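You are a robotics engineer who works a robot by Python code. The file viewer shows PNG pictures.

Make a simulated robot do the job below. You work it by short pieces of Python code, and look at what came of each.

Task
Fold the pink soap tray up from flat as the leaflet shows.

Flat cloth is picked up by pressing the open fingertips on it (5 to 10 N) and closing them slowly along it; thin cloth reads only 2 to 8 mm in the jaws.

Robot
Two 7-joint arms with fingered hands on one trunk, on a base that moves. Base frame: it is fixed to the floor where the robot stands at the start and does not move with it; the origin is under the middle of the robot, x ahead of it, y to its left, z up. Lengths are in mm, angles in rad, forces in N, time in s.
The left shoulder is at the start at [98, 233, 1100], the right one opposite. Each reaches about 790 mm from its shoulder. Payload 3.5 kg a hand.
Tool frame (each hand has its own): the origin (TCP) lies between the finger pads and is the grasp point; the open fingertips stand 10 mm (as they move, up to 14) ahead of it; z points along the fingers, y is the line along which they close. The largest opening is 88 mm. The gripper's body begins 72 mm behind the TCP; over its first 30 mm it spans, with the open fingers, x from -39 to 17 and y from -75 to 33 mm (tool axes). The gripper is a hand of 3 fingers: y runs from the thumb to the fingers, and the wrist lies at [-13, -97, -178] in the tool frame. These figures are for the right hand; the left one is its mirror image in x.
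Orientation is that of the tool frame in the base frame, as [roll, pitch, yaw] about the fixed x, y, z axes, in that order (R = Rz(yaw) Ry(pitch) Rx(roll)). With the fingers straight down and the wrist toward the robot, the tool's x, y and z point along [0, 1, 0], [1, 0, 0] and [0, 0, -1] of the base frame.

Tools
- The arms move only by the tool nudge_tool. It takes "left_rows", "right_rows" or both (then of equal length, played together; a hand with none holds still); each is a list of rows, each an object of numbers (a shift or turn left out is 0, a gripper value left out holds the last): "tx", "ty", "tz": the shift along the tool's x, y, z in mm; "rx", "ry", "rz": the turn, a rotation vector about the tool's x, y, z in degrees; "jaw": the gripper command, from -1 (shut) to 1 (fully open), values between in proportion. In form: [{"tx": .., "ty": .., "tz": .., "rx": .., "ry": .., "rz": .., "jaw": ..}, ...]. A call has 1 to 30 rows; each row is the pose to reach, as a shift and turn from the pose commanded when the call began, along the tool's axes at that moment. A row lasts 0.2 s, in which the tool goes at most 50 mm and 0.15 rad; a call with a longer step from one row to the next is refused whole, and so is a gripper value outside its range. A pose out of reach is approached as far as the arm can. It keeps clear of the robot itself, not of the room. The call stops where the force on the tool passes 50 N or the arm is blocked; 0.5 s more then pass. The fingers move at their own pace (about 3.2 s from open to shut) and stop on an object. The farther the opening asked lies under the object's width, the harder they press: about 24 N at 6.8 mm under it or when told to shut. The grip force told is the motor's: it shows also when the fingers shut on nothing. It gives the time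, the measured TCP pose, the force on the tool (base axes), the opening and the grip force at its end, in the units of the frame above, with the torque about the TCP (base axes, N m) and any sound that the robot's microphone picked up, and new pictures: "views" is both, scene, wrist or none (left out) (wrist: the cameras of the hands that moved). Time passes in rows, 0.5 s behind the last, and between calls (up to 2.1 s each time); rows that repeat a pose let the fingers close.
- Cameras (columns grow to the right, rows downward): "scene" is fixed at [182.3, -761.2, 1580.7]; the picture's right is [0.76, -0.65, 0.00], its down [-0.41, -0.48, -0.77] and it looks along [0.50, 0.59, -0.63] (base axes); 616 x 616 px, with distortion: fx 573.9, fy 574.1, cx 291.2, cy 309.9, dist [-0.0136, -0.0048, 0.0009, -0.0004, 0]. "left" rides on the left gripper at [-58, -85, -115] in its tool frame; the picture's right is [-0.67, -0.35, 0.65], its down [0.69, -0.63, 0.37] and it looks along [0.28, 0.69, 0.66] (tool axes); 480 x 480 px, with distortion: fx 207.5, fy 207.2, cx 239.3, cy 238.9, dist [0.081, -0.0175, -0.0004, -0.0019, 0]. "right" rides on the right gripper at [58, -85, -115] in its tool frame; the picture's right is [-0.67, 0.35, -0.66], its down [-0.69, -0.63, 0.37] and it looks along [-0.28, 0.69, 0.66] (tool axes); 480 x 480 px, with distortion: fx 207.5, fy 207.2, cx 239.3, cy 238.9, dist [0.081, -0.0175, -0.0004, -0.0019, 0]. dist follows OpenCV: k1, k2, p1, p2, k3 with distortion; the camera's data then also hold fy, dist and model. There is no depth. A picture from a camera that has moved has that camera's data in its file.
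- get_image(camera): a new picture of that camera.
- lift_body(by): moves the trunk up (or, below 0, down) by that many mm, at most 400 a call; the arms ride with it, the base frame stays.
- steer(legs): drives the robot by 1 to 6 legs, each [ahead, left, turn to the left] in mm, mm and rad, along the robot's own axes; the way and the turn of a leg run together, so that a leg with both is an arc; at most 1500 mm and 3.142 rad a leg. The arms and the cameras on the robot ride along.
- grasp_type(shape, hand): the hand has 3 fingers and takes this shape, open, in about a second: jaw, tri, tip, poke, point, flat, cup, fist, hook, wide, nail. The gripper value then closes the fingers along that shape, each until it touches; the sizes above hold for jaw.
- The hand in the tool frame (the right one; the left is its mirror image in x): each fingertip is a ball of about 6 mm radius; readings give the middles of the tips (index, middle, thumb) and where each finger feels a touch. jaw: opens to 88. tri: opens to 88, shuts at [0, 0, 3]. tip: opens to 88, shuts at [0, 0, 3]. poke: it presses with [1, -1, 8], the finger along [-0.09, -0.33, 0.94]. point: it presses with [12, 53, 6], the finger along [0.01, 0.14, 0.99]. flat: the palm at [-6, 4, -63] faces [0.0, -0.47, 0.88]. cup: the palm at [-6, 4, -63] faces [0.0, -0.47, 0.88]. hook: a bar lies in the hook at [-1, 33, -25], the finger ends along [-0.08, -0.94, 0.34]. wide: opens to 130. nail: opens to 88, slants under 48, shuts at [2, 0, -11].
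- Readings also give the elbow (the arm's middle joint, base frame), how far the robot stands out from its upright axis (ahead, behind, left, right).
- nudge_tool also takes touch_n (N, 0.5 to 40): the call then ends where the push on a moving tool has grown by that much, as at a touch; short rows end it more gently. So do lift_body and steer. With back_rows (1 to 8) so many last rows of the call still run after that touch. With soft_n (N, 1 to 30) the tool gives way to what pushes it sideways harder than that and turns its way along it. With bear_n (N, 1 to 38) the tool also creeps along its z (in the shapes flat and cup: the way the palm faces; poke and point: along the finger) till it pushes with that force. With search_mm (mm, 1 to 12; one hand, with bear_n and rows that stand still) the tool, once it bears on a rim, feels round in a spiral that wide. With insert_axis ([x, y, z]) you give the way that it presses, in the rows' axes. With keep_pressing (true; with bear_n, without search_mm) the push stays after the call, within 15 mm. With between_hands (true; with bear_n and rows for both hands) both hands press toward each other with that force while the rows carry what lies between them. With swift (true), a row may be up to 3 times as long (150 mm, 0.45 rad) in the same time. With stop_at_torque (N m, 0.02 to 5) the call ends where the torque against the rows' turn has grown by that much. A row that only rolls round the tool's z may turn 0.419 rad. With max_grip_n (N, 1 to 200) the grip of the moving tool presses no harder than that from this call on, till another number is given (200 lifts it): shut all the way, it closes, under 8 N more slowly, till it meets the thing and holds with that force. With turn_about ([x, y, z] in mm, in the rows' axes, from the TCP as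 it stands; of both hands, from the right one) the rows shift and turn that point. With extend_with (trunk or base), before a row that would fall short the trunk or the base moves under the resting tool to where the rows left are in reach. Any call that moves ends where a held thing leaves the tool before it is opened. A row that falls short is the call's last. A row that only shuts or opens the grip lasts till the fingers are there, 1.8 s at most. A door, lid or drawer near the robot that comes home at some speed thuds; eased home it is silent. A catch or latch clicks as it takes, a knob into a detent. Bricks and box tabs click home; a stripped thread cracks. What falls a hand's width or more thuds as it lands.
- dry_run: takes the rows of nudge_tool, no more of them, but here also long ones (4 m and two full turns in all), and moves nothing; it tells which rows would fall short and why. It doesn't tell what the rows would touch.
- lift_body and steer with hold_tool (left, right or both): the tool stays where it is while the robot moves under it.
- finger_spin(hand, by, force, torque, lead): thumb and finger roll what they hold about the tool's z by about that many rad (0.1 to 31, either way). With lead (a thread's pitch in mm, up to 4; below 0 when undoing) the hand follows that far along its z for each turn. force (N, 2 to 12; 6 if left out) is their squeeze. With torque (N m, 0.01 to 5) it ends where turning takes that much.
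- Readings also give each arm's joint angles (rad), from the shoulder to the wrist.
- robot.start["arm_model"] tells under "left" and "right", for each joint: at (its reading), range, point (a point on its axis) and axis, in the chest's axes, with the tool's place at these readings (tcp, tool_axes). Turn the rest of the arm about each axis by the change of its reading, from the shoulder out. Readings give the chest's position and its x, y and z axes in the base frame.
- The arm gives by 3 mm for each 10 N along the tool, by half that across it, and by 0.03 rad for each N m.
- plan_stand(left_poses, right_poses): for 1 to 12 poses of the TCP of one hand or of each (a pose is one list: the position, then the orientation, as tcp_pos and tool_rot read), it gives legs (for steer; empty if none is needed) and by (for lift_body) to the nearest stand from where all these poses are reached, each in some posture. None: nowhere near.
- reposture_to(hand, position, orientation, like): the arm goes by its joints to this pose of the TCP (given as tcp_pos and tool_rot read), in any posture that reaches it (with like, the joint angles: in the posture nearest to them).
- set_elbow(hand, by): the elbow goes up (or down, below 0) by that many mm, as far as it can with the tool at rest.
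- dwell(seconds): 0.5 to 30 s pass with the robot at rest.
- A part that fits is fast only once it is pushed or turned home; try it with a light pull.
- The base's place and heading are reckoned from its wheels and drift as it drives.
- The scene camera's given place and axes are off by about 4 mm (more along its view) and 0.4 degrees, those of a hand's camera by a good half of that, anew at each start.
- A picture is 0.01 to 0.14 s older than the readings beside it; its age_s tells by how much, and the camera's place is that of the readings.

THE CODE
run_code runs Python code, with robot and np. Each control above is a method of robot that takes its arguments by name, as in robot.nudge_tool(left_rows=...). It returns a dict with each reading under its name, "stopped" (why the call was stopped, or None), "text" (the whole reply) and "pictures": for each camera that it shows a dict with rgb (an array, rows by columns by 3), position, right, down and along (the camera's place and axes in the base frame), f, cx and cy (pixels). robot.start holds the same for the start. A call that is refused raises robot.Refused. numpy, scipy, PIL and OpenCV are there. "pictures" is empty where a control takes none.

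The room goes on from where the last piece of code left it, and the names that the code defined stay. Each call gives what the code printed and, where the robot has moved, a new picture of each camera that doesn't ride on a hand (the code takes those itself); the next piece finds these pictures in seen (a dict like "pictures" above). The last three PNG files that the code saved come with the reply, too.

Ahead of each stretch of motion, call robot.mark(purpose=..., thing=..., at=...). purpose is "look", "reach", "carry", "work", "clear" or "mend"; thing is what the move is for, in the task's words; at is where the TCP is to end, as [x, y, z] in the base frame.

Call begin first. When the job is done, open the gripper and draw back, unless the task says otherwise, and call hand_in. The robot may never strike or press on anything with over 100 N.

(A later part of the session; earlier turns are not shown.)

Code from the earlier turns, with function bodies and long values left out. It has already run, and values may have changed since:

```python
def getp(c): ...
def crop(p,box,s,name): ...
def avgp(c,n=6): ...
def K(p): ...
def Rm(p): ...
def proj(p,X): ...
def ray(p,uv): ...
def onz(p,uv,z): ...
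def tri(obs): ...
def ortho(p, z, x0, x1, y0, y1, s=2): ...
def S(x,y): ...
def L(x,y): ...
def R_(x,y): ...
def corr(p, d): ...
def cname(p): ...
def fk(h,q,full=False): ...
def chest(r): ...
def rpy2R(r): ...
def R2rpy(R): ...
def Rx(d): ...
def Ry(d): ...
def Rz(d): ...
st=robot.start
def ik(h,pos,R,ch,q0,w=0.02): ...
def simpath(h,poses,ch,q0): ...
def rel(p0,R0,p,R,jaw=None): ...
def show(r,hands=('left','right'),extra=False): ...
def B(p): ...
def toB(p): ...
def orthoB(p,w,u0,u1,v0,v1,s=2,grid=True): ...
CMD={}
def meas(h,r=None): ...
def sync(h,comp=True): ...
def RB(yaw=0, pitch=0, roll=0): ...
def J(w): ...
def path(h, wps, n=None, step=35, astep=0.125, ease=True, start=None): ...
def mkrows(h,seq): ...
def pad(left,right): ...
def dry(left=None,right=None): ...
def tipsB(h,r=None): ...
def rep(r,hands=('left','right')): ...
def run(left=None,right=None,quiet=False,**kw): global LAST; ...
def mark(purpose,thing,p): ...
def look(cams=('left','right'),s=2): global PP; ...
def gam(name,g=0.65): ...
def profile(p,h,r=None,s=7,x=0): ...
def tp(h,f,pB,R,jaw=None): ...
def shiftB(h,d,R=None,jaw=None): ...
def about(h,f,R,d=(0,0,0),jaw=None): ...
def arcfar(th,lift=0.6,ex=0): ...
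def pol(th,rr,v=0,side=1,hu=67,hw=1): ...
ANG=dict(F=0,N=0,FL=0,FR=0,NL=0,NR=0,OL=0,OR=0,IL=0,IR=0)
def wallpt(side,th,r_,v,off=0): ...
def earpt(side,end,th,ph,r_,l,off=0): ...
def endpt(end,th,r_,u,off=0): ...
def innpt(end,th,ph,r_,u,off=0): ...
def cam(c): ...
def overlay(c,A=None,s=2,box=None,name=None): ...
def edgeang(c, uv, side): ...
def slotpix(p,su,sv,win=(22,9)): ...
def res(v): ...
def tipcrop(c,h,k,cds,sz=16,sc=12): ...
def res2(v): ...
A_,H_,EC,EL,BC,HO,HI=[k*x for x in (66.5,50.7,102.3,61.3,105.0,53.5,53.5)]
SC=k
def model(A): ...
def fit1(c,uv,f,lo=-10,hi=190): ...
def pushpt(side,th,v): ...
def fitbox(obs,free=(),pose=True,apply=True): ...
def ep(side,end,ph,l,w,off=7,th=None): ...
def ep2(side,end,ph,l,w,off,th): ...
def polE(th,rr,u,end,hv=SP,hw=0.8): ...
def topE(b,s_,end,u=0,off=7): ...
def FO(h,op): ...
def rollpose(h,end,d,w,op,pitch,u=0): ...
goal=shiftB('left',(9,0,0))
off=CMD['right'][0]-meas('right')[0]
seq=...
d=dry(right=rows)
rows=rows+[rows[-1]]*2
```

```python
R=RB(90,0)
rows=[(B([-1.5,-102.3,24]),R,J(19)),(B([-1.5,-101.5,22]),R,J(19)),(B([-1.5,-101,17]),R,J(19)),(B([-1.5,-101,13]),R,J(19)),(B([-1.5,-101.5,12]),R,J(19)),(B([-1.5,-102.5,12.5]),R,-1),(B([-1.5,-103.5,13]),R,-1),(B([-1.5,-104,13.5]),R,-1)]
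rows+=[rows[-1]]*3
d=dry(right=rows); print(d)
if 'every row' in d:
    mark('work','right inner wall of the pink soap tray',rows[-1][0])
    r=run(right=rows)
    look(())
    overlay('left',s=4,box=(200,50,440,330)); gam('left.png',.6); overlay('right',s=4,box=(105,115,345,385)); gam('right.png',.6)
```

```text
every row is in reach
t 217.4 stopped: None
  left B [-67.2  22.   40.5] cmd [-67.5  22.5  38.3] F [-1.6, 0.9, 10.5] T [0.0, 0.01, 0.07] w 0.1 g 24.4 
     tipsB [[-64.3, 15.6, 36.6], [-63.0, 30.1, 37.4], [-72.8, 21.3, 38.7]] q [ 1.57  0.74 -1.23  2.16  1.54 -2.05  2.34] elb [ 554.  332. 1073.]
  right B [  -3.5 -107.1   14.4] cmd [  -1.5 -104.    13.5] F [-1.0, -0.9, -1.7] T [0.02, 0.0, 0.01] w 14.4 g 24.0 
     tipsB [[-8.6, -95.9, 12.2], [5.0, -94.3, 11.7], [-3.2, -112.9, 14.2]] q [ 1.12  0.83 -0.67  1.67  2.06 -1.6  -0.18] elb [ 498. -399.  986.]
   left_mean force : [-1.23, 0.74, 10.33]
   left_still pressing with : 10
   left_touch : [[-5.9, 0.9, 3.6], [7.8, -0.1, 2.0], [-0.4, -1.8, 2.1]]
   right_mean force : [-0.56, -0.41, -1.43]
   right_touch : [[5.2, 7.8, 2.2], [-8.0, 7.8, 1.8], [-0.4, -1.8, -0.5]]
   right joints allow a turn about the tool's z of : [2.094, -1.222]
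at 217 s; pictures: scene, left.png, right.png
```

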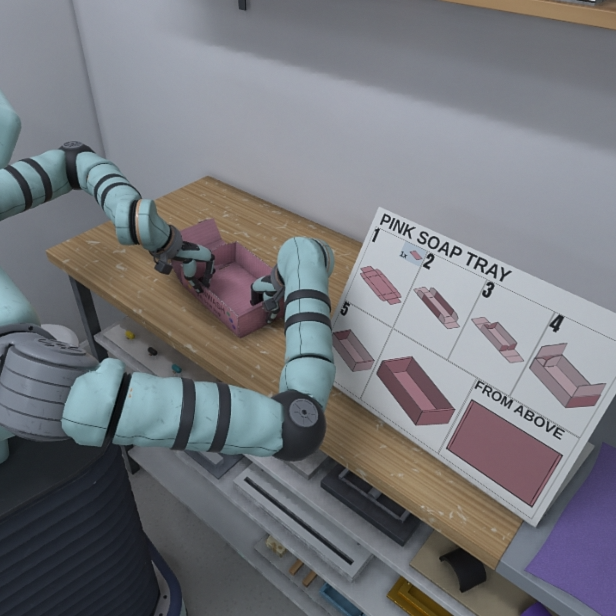

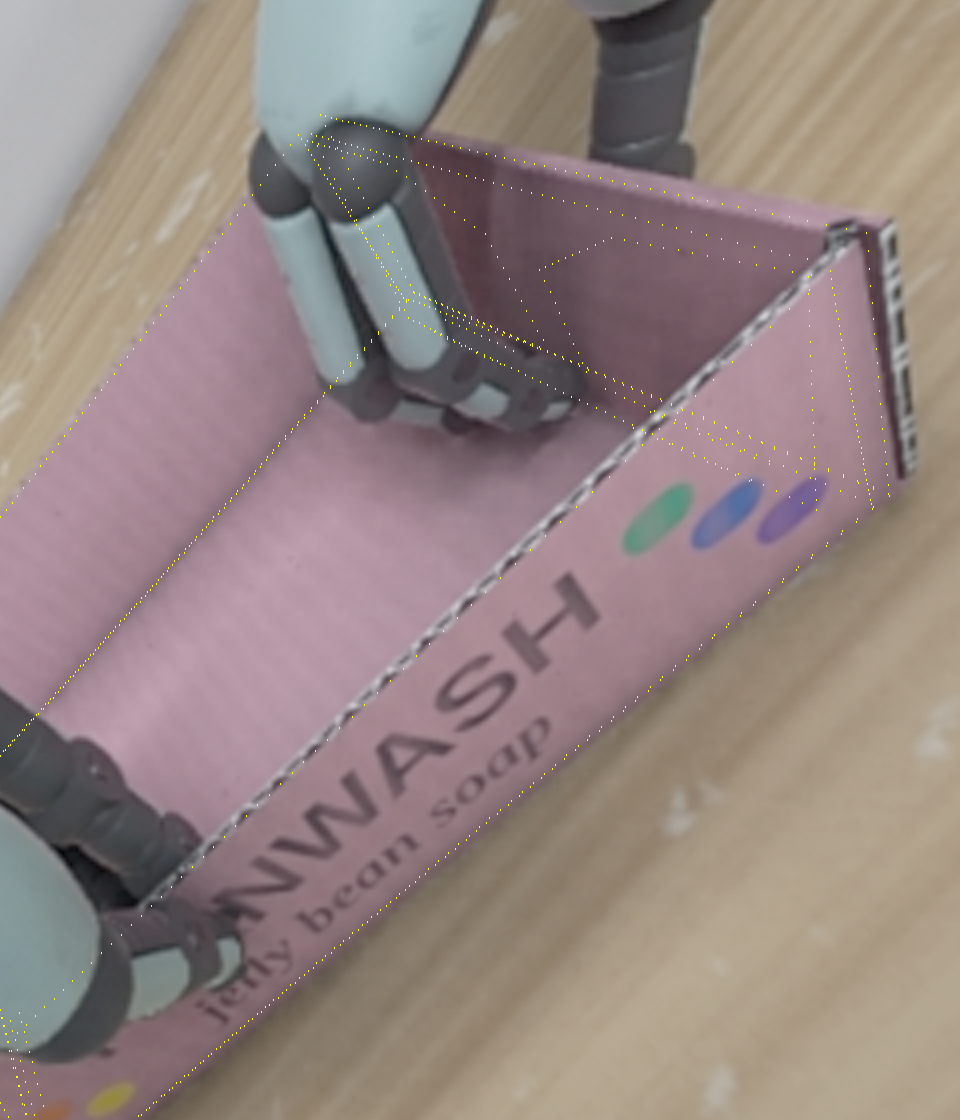

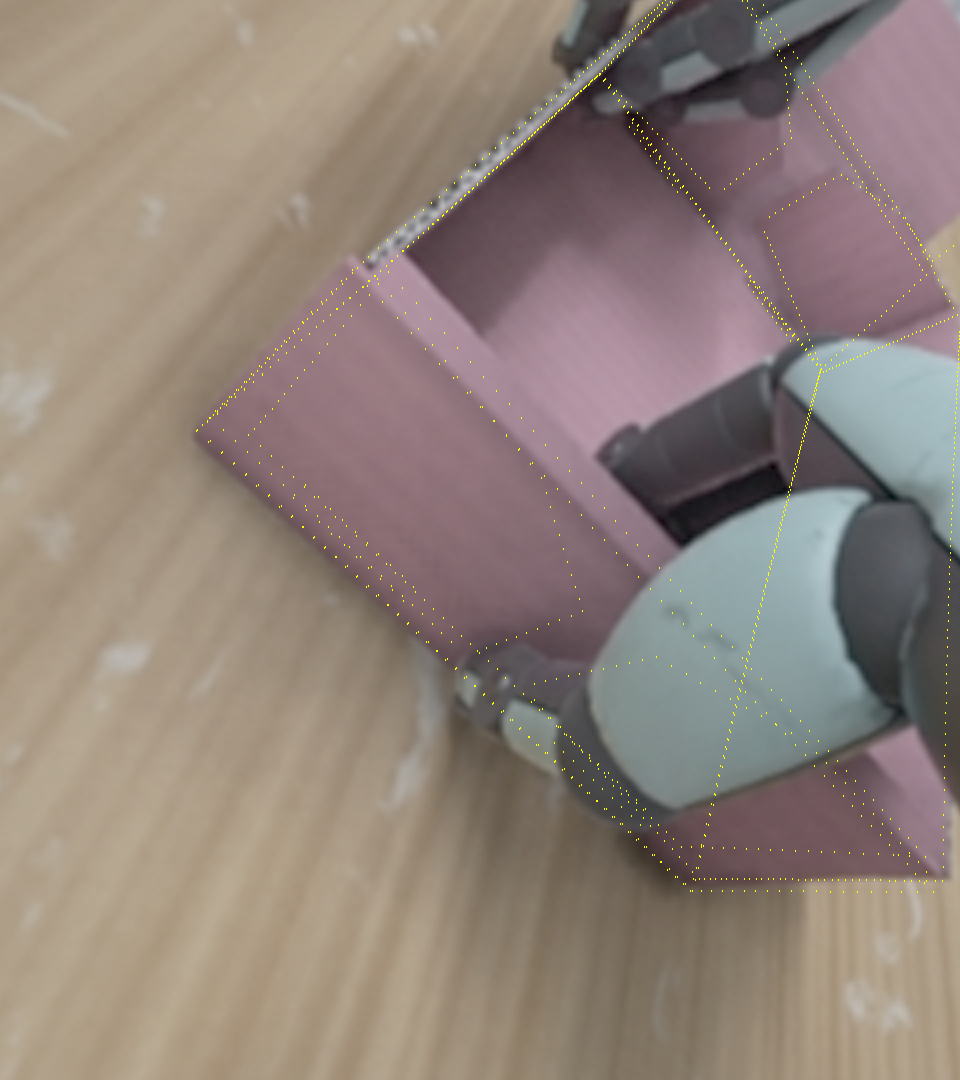

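```python
print(r['text']); print([k for k in r if k not in ('text','pictures')]); print(list(st.keys()))
crop(PP['left'],(330,70,440,200),8,'left.png'); gam('left.png',.5)
crop(PP['scene'],(160,205,310,345),7,'scene.png'); gam('scene.png',.6)
```

```text
t: 217.4
left_tcp_pos: [635.6, 26.5, 900.5]
left_tool_rot: [3.135, 0.0, 1.526]
left_force: [-1.6, 0.9, 10.5]
left_mean force: [-1.23, 0.74, 10.33]
left_still pressing with: 10
left_torque: [0.0, 0.01, 0.07]
left_grip_width: 0.1
left_grasp_force: 24.4
left_shape: jaw
left_fingertips: [[-6.4, 2.9, 3.9], [8.1, 4.2, 3.1], [-0.7, -5.6, 1.8]]
left_touch: [[-5.9, 0.9, 3.6], [7.8, -0.1, 2.0], [-0.4, -1.8, 2.1]]
left_joint angles: [1.567, 0.742, -1.225, 2.162, 1.539, -2.049, 2.342]
left_elbow: [554.3, 331.8, 1072.7]
right_tcp_pos: [693.5, -105.3, 874.4]
right_tool_rot: [-3.138, 0.004, 3.111]
right_force: [-1.0, -0.9, -1.7]
right_mean force: [-0.56, -0.41, -1.43]
right_torque: [0.02, 0.0, 0.01]
right_grip_width: 14.4
right_grasp_force: 24.0
right_shape: jaw
right_fingertips: [[5.0, 11.2, 2.1], [-8.7, 12.7, 2.7], [-0.2, -5.8, 0.2]]
right_touch: [[5.2, 7.8, 2.2], [-8.0, 7.8, 1.8], [-0.4, -1.8, -0.5]]
right_joint angles: [1.122, 0.831, -0.67, 1.672, 2.063, -1.595, -0.183]
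right_elbow: [497.6, -399.1, 986.4]
right joints allow a turn about the tool's z of: [2.094, -1.222]
trunk travel left (down, up): [-169.0, 285.0]
robot x, y, heading: [168.8, -3.1, -0.003]
stands out: [583.0, 242.0, 385.0, 474.0]
chest position: [209.2, -0.4, 1088.9]
chest axes: [[0.9766, -0.001, -0.2149], [0.0012, 1.0, 0.0005], [0.2149, -0.0008, 0.9766]]
['stopped', 't', 'left_tcp_pos', 'left_tool_rot', 'left_force', 'left_mean force', 'left_still pressing with', 'left_torque', 'left_grip_width', 'left_grasp_force', 'left_shape', 'left_fingertips', 'left_touch', 'left_joint angles', 'left_elbow', 'right_tcp_pos', 'right_tool_rot', 'right_force', 'right_mean force', 'right_torque', 'right_grip_width', 'right_grasp_force', 'right_shape', 'right_fingertips', 'right_touch', 'right_joint angles', 'right_elbow', "right joints allow a turn about the tool's z of", 'trunk travel left (down, up)', 'robot x, y, heading', 'stands out', 'chest position', 'chest axes']
['stopped', 'text', 't', 'left_tcp_pos', 'left_tool_rot', 'left_force', 'left_torque', 'left_grip_width', 'left_grasp_force', 'left_shape', 'left_fingertips', 'left_joint angles', 'left_elbow', 'right_tcp_pos', 'right_tool_rot', 'right_force', 'right_torque', 'right_grip_width', 'right_grasp_force', 'right_shape', 'right_fingertips', 'right_joint angles', 'right_elbow', 'trunk travel left (down, up)', 'robot x, y, heading', 'stands out', 'chest position', 'chest axes', 'pictures', 'arm_model']
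at 217 s; pictures: left.png, scene.png
```

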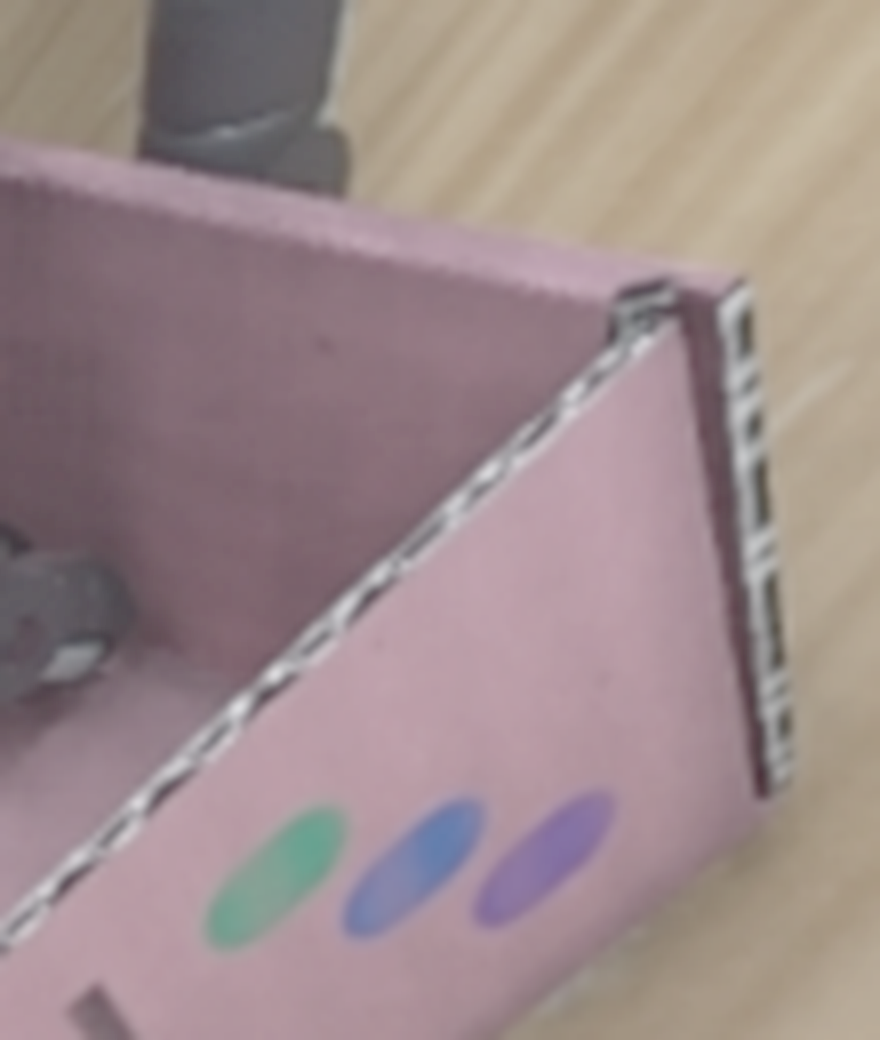

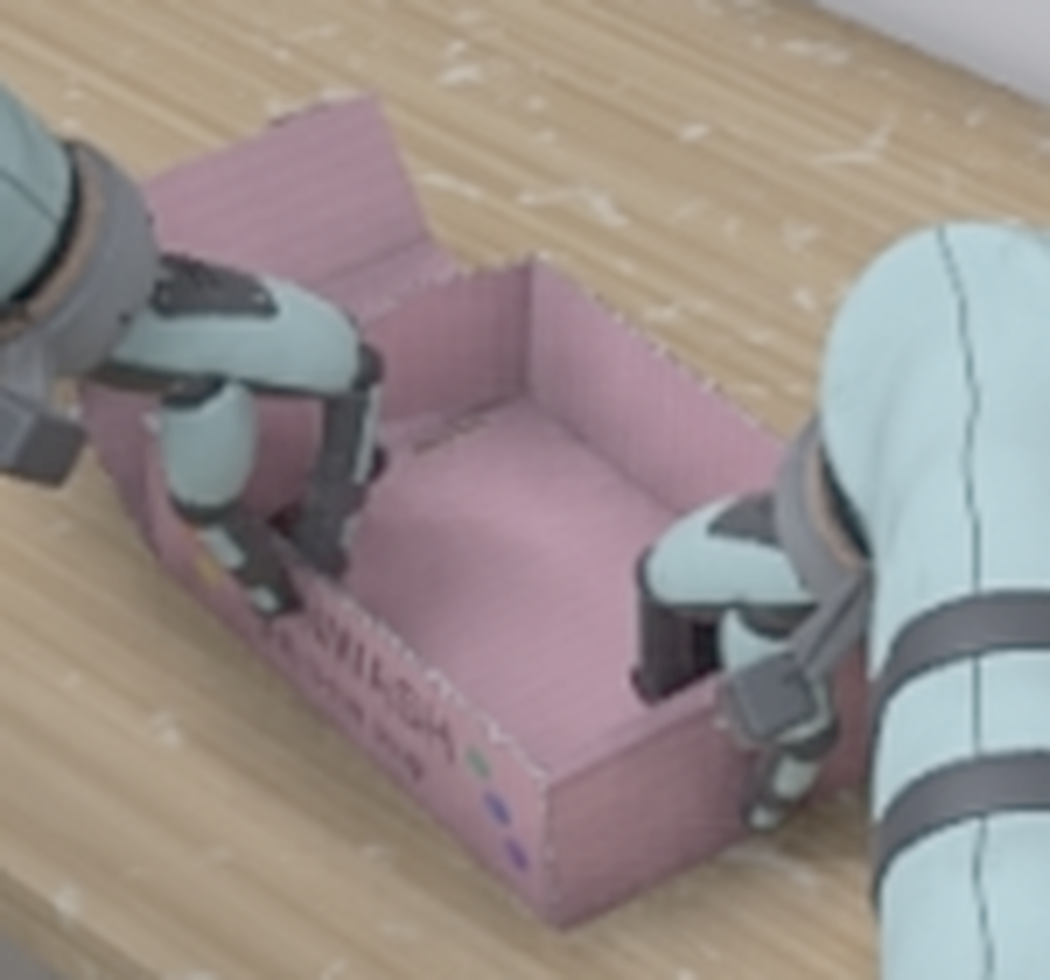

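```python
rows=path('right',[shiftB('right',(0,-1.0,-7))],n=4,ease=False)
rows+=[rows[-1]]*2
mark('work','right inner wall of the pink soap tray',rows[-1][0])
r=run(right=rows)
look(())
crop(PP['left'],(260,70,440,200),6,'left.png'); gam('left.png',.5)
```

```text
t 218.7 stopped: None
  left B [-67.   22.   40.5] cmd [-67.5  22.5  38.3] F [0.7, 2.0, 11.3] T [-0.03, -0.01, 0.02] w 0.1 g 23.7 
     tipsB [[-64.1, 15.6, 36.6], [-62.8, 30.1, 37.4], [-72.6, 21.3, 38.7]] q [ 1.57  0.74 -1.23  2.16  1.54 -2.05  2.34] elb [ 555.  335. 1076.]
  right B [  -4.3 -106.9   11.8] cmd [  -1.5 -105.     6.5] F [-1.1, -1.9, 9.8] T [0.05, 0.01, 0.01] w 14.3 g 23.8 
     tipsB [[-9.4, -95.8, 9.7], [4.1, -95.3, 9.7], [-4.5, -111.5, 12.9]] q [ 1.11  0.83 -0.67  1.67  2.06 -1.59 -0.19] elb [ 500. -396.  982.]
   left_mean force : [1.34, 1.48, 10.05]
   left_still pressing with : 10
   left_touch : [[-6.3, -0.1, 4.1], [7.9, -0.1, 2.3], [-0.9, -2.6, 1.9]]
   right_mean force : [0.28, -2.92, 8.88]
   right_touch : [[5.4, 7.7, 1.5], [-8.8, 8.0, 1.6], [-0.2, -2.0, -0.8]]
   right joints allow a turn about the tool's z of : [2.094, -1.222]
at 219 s; pictures: scene, left.png
```

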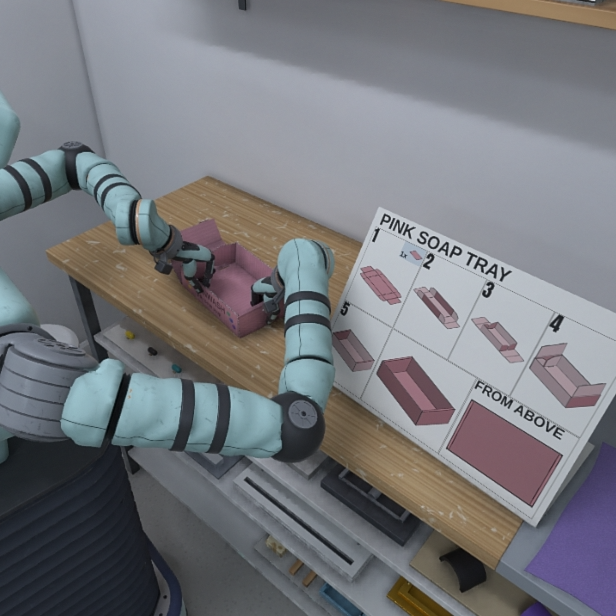

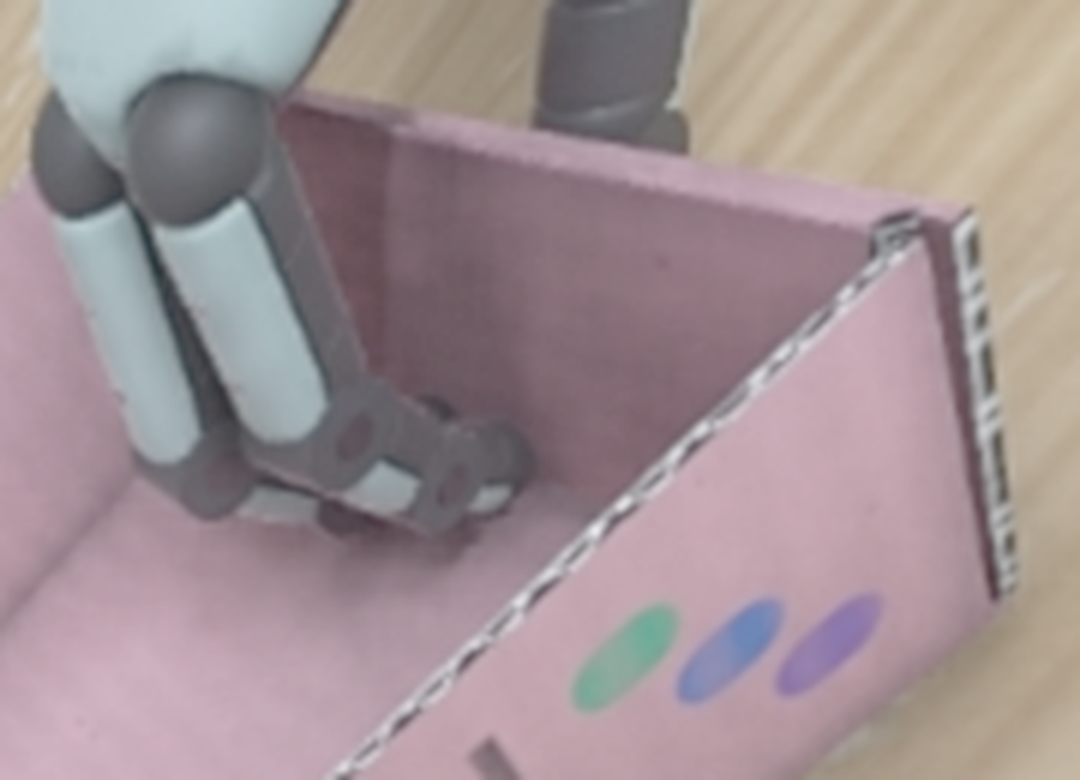

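```python
rows=path('right',[shiftB('right',(0,-4,-1)),shiftB('right',(0,-4.5,-6))],n=6,ease=False)
rows+=[rows[-1]]*2
mark('work','right inner wall of the pink soap tray',rows[-1][0])
r=run(right=rows)
print(r['right_fingertips'])
look(())
crop(PP['left'],(260,70,440,200),6,'left.png'); gam('left.png',.5)
```

```text
t 220.4 stopped: None
  left B [-68.1  22.1  39.5] cmd [-67.5  22.5  38.3] F [1.9, -1.3, 9.6] T [-0.03, -0.03, 0.0] w 0.1 g 24.1 
     tipsB [[-65.2, 15.7, 35.6], [-63.9, 30.2, 36.4], [-73.7, 21.4, 37.7]] q [ 1.56  0.74 -1.23  2.16  1.53 -2.05  2.34] elb [ 556.  331. 1073.]
  right B [  -3.5 -108.7   10.7] cmd [  -1.5 -109.5    0.5] F [-0.8, 1.3, 19.5] T [0.16, 0.08, -0.01] w 12.1 g 24.0 
     tipsB [[-9.1, -98.3, 9.1], [4.9, -97.1, 8.6], [-4.8, -111.4, 12.0]] q [ 1.1   0.83 -0.66  1.66  2.06 -1.58 -0.21] elb [ 499. -398.  980.]
   left_mean force : [1.93, -0.91, 9.28]
   left_still pressing with : 10
   left_touch : [[-6.9, 1.4, 4.6], [7.6, 1.0, 2.5], [-1.0, -1.0, 2.4]]
   right_mean force : [-0.68, 1.43, 19.92]
   right_touch : [[7.4, 7.6, 4.0], [-8.6, 7.6, 2.9], [-0.1, 0.5, -1.6]]
   right joints allow a turn about the tool's z of : [2.094, -1.222]
[[5.5, 10.4, 1.6], [-8.5, 11.5, 2.2], [1.3, -2.7, -1.3]]
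at 220 s; pictures: scene, left.png
```

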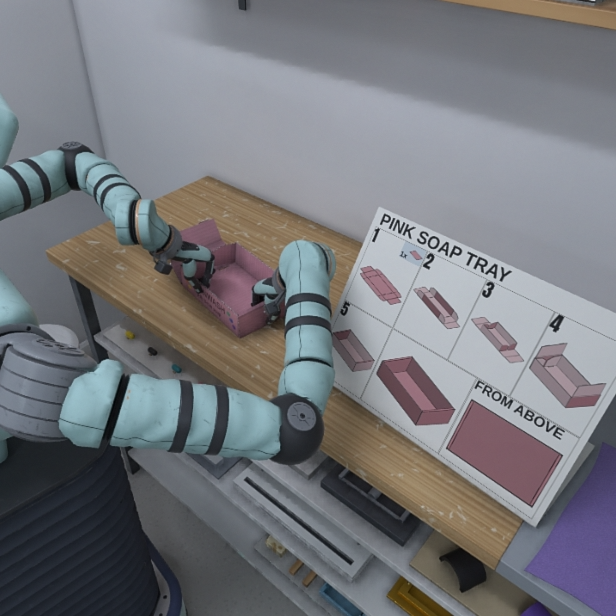

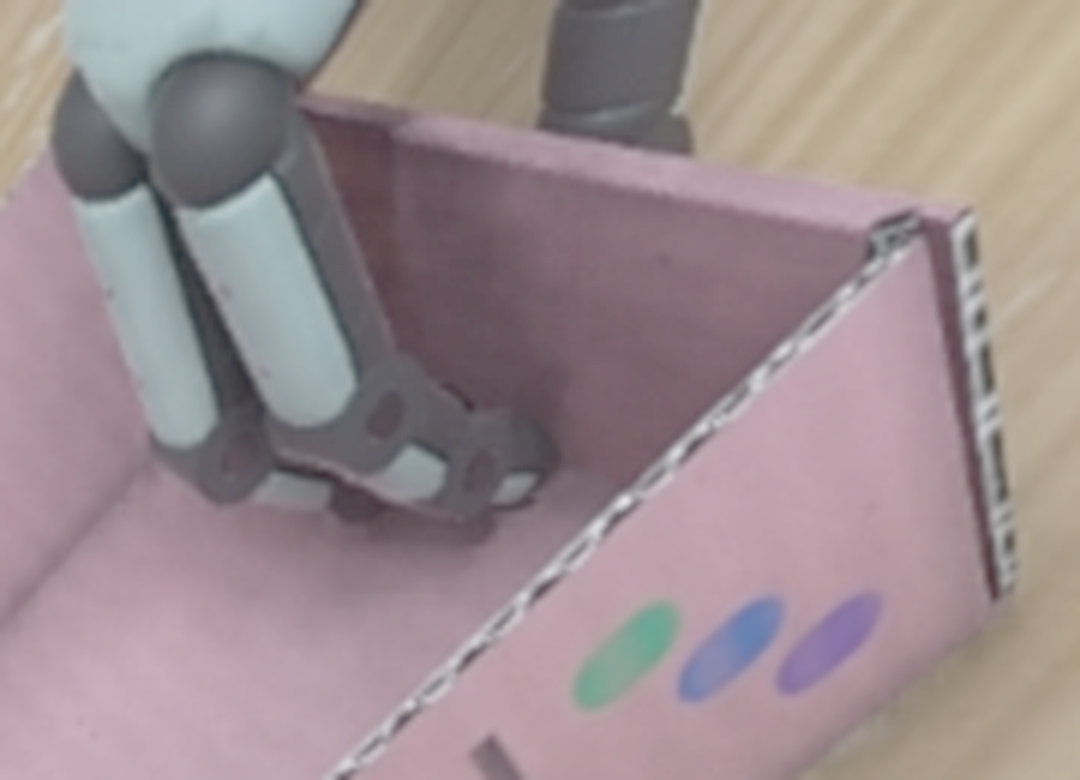

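```python
R=RB(90,0); R5=RB(90,6)
F37=FO('right',37)
wl=[(B([-1.5,-105.5,14]),R,J(37)),(B([-1,-104,45]),R,J(37)),tp('right',F37,[1,-86,68],RB(90,3),J(37)),tp('right',F37,[1.5,-99,70],R5,J(37)),tp('right',F37,[1.5,-101.3,65],R5,J(37))]
rows=[(B([-1.5,-107,6]),R,J(37)),(B([-1.5,-105.5,11]),R,J(37))]
rows+=path('right',wl,start=rows[-1][:2],step=14)
d=dry(right=rows); print(len(rows),d)
if 'every row' in d:
    mark('reach','top of the right inner wall of the pink soap tray',rows[-1][0])
    r=run(right=rows)
    look(())
    crop(PP['left'],(260,40,440,200),6,'left.png'); gam('left.png',.5)
    overlay('right',s=4,box=(105,115,345,385)); gam('right.png',.6)
```

```text
10 every row is in reach
t 222.8 stopped: None
  left B [-67.3  22.6  40.8] cmd [-67.5  22.5  38.3] F [-0.6, -1.4, 10.4] T [0.0, 0.0, -0.01] w 0.1 g 23.4 
     tipsB [[-63.5, 17.8, 37.7], [-63.0, 30.7, 37.7], [-72.8, 21.9, 39.0]] q [ 1.57  0.74 -1.23  2.16  1.54 -2.05  2.34] elb [ 556.  334. 1074.]
  right B [  -2.8 -128.    67.7] cmd [  -0.5 -126.3   65.4] F [0.3, -0.1, 0.5] T [-0.02, 0.02, -0.01] w 38.1 g 0.1 
     tipsB [[-7.9, -103.0, 67.0], [6.3, -104.0, 66.3], [-2.6, -153.1, 63.5]] q [ 1.13  0.92 -0.58  1.7   2.22 -1.6  -0.22] elb [ 490. -417. 1009.]
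   left_still pressing with : 10
   left_touch : [[-5.4, 0.2, 3.9], [7.7, 0.6, 1.5], [-1.6, -2.4, 2.2]]
   right joints allow a turn about the tool's z of : [2.269, -0.873]
at 223 s; pictures: scene, left.png, right.png
```

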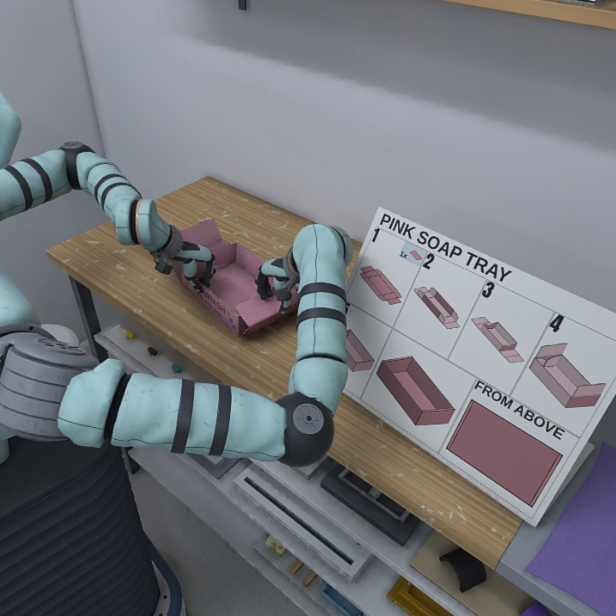

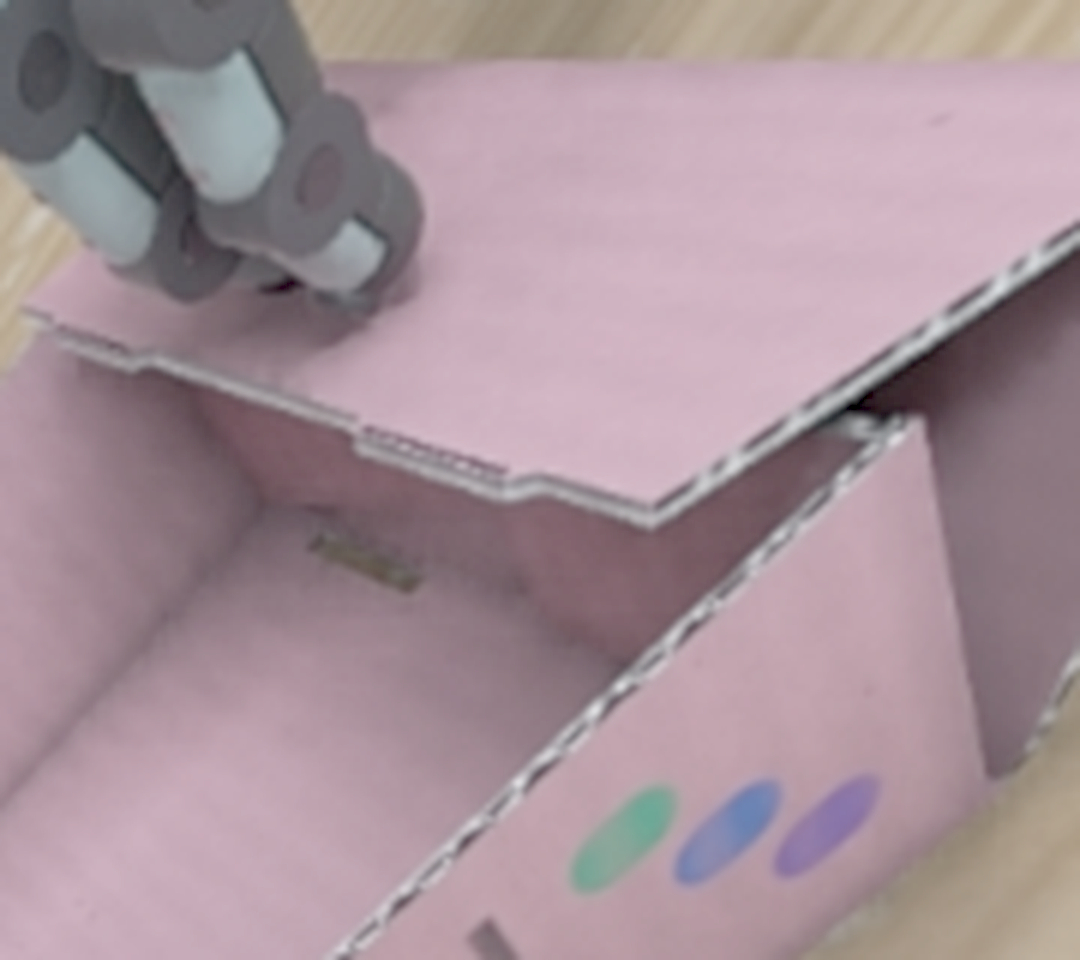

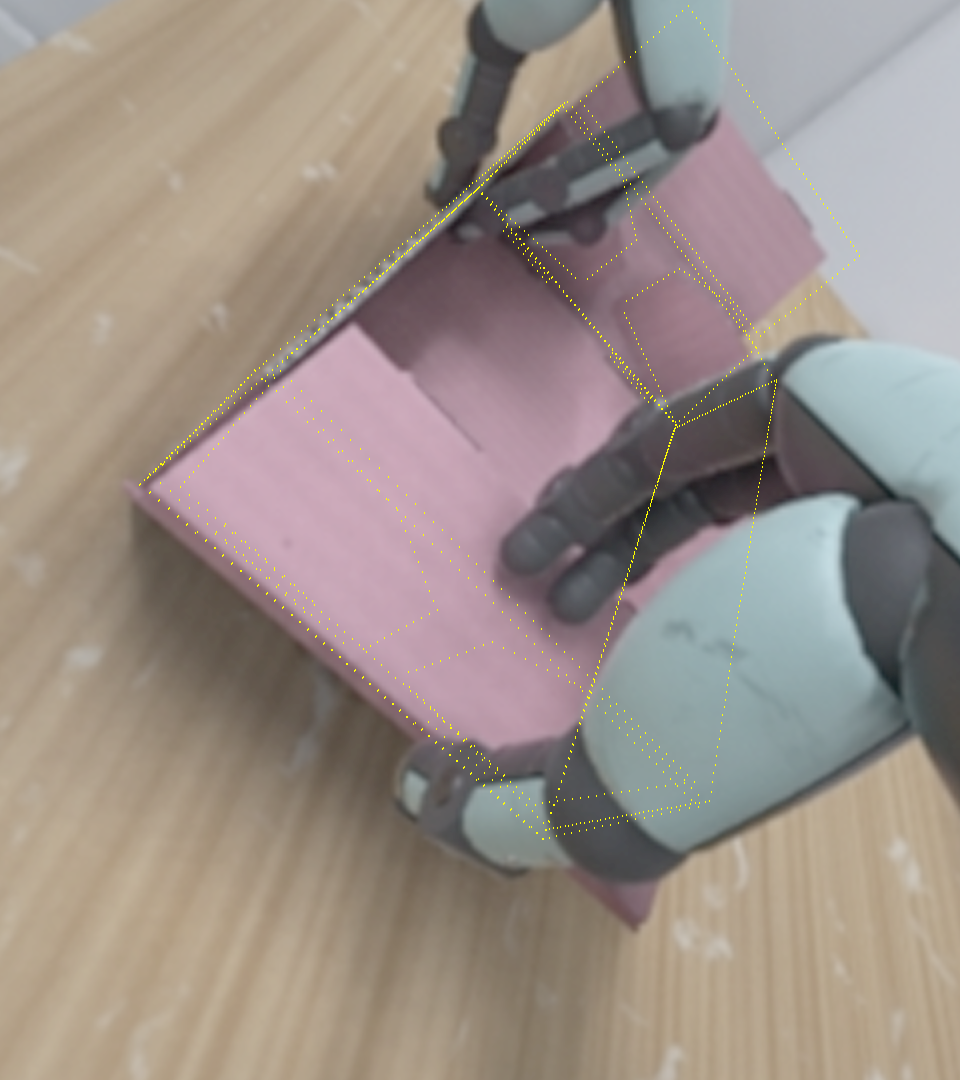

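```python
obs=[('right',((352/4+105)*2,(324/4+115)*2),lambda A:innpt(-1,A['OR'],A['IR'],HI-2.2,-61.3,1)),
('right',((126/4+105)*2,(486/4+115)*2),lambda A:endpt(-1,A['OR'],HO-1.5,-67.4,1)),
('right',((637/4+105)*2,(930/4+115)*2),lambda A:endpt(-1,A['OR'],HO-1.5,67.4,1))]
ANG['OR']=58;ANG['IR']=110
fitbox(obs,free=('OR','IR'),pose=False)
print(endpt(-1,ANG['OR'],HO-2.2,0).round(1),innpt(-1,ANG['OR'],ANG['IR'],0,0).round(1),innpt(-1,ANG['OR'],ANG['IR'],HI-2.2,0).round(1),SC)
overlay('left',s=4,box=(230,20,480,260)); gam('left.png',.6)
crop(PP['left'],(295,95,375,150),13,'right.png'); gam('right.png',.6)
overlay('scene',s=7,box=(160,205,315,345)); gam('scene.png',.6)
```

```text
shift [-0.  0. -0.] {'OR': np.float64(55.4), 'IR': np.float64(115.9)} res [ 0.6  0.7  0.1 -0.9  1.7  2.2]
[   0.  -136.    44.1] [   0.  -134.2   48.1] [  0.  -82.8  55.9] 1.0137764951936274
at 223 s; pictures: left.png, right.png, scene.png
```

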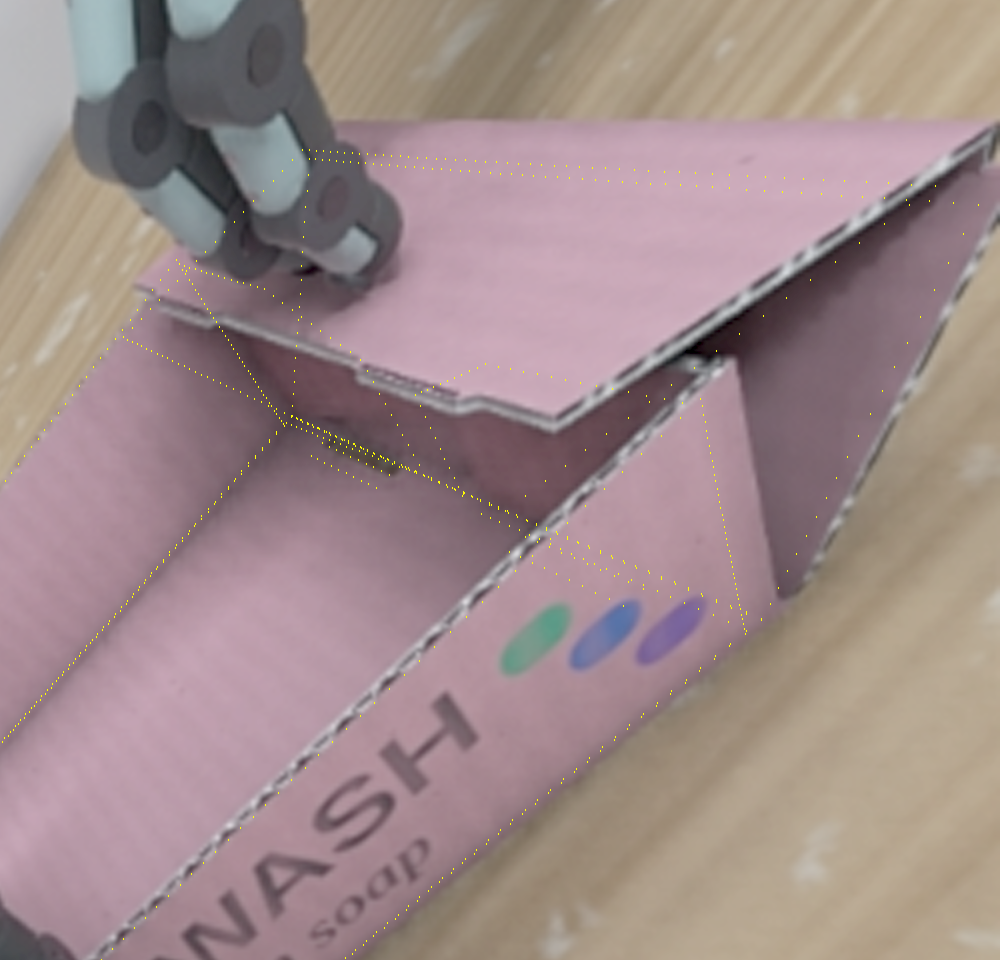

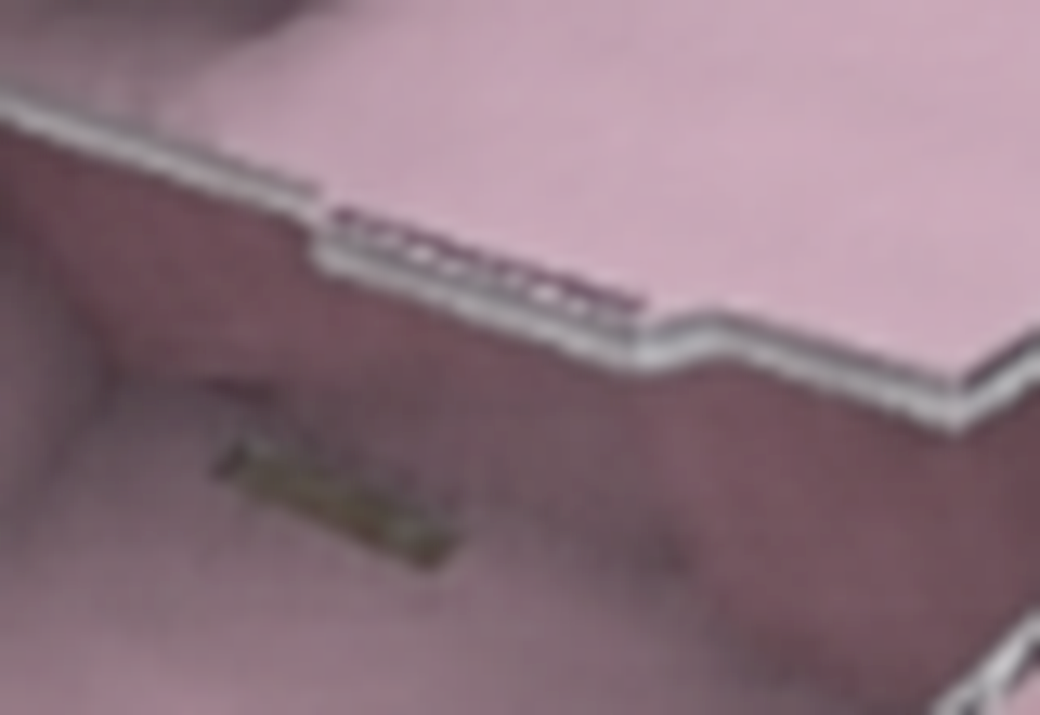

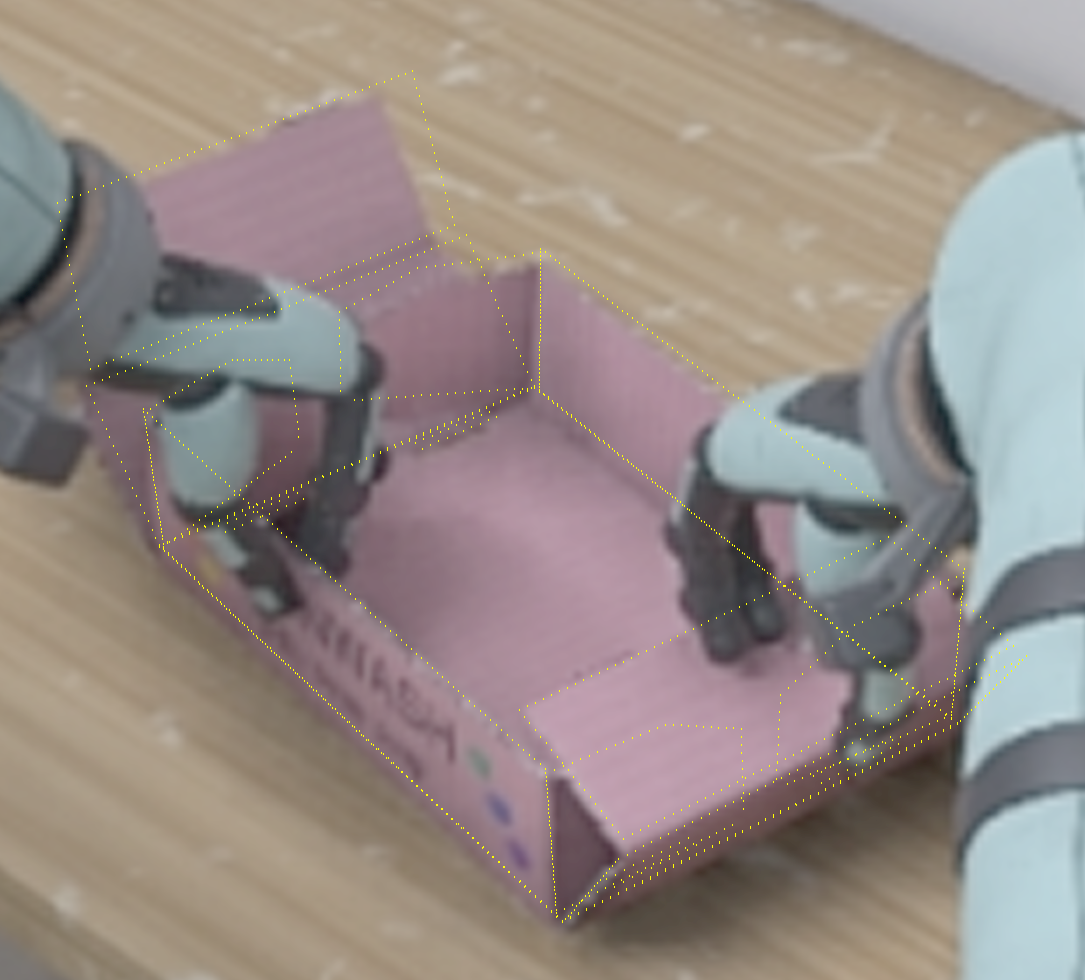

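```python
def TH(op): return np.array([0,-(op/2+5.4),2.7])
def thumbpose(h,end,v,w,op,pitch,u): return tp(h,TH(op),[u,end*v,w],RB(-90*end,pitch),J(op))
off=CMD['right'][0]-meas('right')[0]; print(off)
wl=[thumbpose('right',-1,*s) for s in [(152,55,46,14,-5),(146,45,46,21,-5),(131,44,43,19,6),(122,42,40,15,14),(115.5,39,37,9.5,18)]]
wl=[(p+off,R,j) for p,R,j in wl]
rows=path('right',wl,step=8,astep=.09)
seq=[(40.3,40.3,37,8),(38.3,35.2,34,7),(35.4,30.5,31,6),(32.3,26.7,27.5,5),(28.7,23.4,23.5,4),(24.8,20.5,19,3),(21.2,18.4,15,2)]
rows+=[(p+off,R,j) for p,R,j in [rollpose('right',-1,*s,u=20) for s in seq]]
R=RB(90,0)
rows2=[(B([18,-102.5,17.5])+off,RB(90,1),-1),(B([18,-105,16])+off,R,-1),(B([18,-107,15])+off,R,-1),(B([18,-109,14.5])+off,R,-1),(B([18,-110.5,14])+off,R,-1)]
rows2+=[rows2[-1]]*2
print([toB(p[0]).round(1).tolist() for p in rows+rows2])
d=dry(right=rows+rows2); print(len(rows),d)
if 'every row' in d:
    mark('mend','right end wall of the pink soap tray',rows2[-1][0])
    r=run(right=rows,touch_n=13)
    if not r['stopped']: r=run(right=rows2)
    look(())
    ANG['OR']=88;ANG['IR']=180
    crop(PP['left'],(240,60,440,200),5,'left.png'); gam('left.png',.5)
    overlay('right',s=4,box=(105,115,345,385)); gam('right.png',.6)
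```

```text
[ 2.41820579  1.57590794 -2.3087402 ]
[[-1.4, -125.7, 64.9], [-2.6, -124.0, 62.9], [-2.7, -121.6, 59.0], [-2.6, -118.2, 55.2], [0.7, -113.1, 54.2], [6.2, -107.1, 53.5], [10.9, -102.1, 52.0], [15.5, -97.4, 49.5], [19.0, -92.9, 45.8], [20.3, -90.7, 43.3], [20.3, -89.4, 37.5], [20.3, -90.0, 33.0], [20.3, -91.4, 28.9], [20.3, -92.7, 25.6], [20.3, -94.3, 22.8], [20.3, -95.9, 20.4], [20.3, -97.5, 18.6], [20.3, -100.8, 15.2], [20.3, -103.3, 13.7], [20.3, -105.3, 12.7], [20.3, -107.3, 12.2], [20.3, -108.8, 11.7], [20.3, -108.8, 11.7], [20.3, -108.8, 11.7]]
17 every row is in reach
t 226.2 stopped: stopped in row 12 (right hand): the force on the tool changed by as much as was asked; the commanded pose now lies on the row's line, as far along as the tool got
  left B [-66.3  22.2  39.7] cmd [-67.5  22.5  38.3] F [-0.5, 1.6, 9.8] T [0.0, -0.03, 0.02] w 0.1 g 24.2 
     tipsB [[-62.6, 17.4, 36.6], [-61.2, 30.5, 37.4], [-71.9, 21.5, 37.9]] q [ 1.57  0.74 -1.23  2.16  1.54 -2.05  2.34] elb [ 556.  334. 1074.]
  right B [ 18.6 -91.9  46.1] cmd [ 18.5 -91.5  46. ] F [0.5, -2.2, 0.1] T [0.0, -0.01, 0.0] w 33.0 g 7.9 
     tipsB [[13.8, -71.1, 45.5], [26.8, -70.1, 46.5], [19.3, -112.6, 41.3]] q [ 1.14  0.79 -0.59  1.57  2.14 -1.56 -0.28] elb [ 507. -383.  985.]
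   left_still pressing with : 10
   left_touch : [[-5.4, 1.3, 4.1], [8.4, 0.2, 2.4], [-0.9, -1.7, 1.8]]
   right_touch : [[4.3, 16.6, 6.9], None, [0.4, -15.9, 3.2]]
   right joints allow a turn about the tool's z of : [2.269, -1.047]
   stopped in row 12 (right hand) : the force on the tool changed by as much as was asked; the commanded pose now lies on the row's line, as far along as the tool got
at 227 s; pictures: scene, left.png, right.png
```

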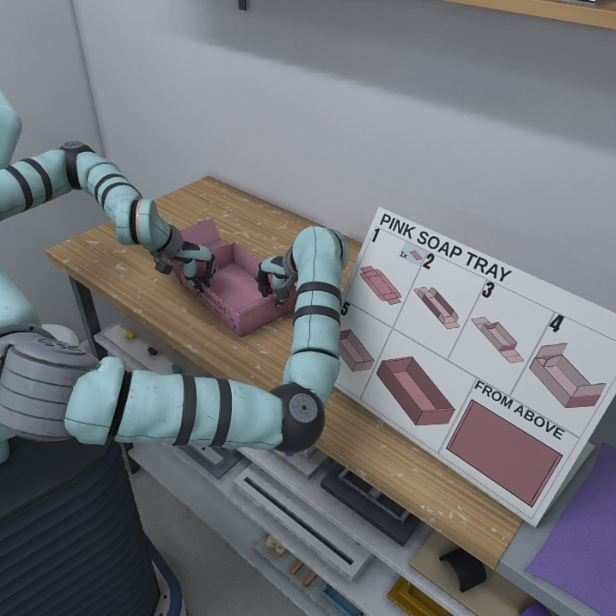

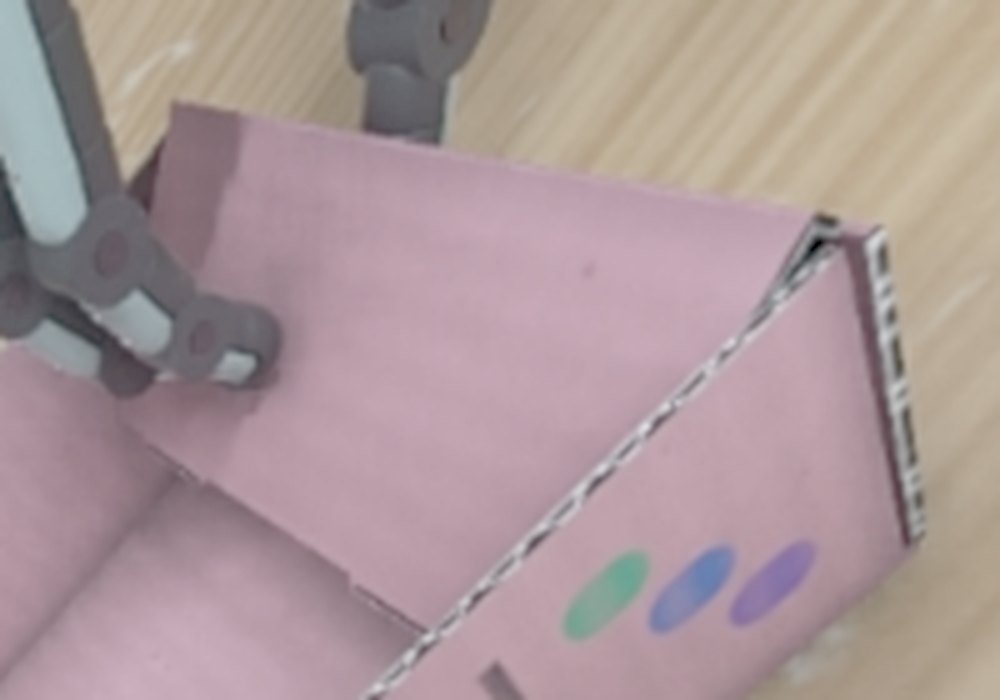

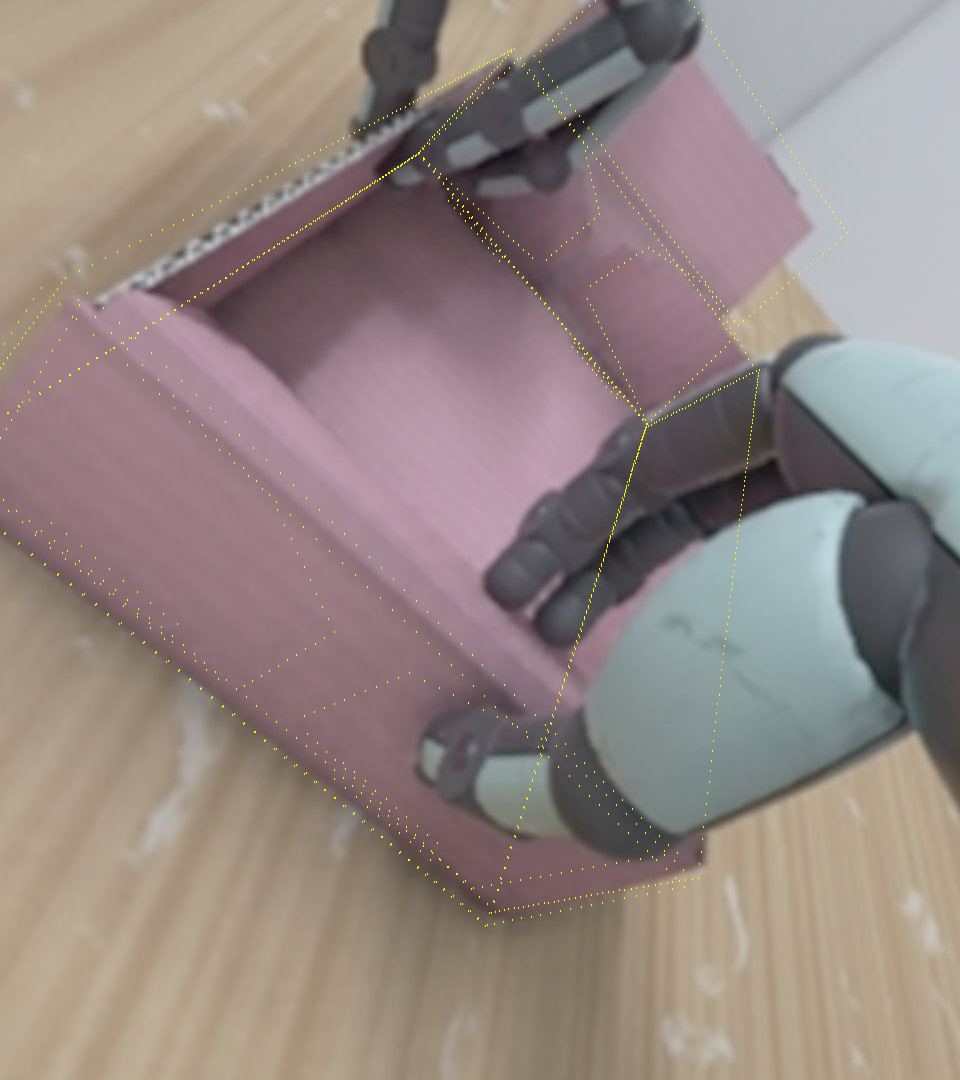

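```python
crop(PP['right'],(60,110,330,380),4,'right.png'); gam('right.png',.55)
crop(PP['left'],(240,65,310,135),14,'left.png'); gam('left.png',.5)
ANG['IR']=122
overlay('scene',s=7,box=(160,205,315,345)); gam('scene.png',.6)
```

```text
at 227 s; pictures: right.png, left.png, scene.png
```

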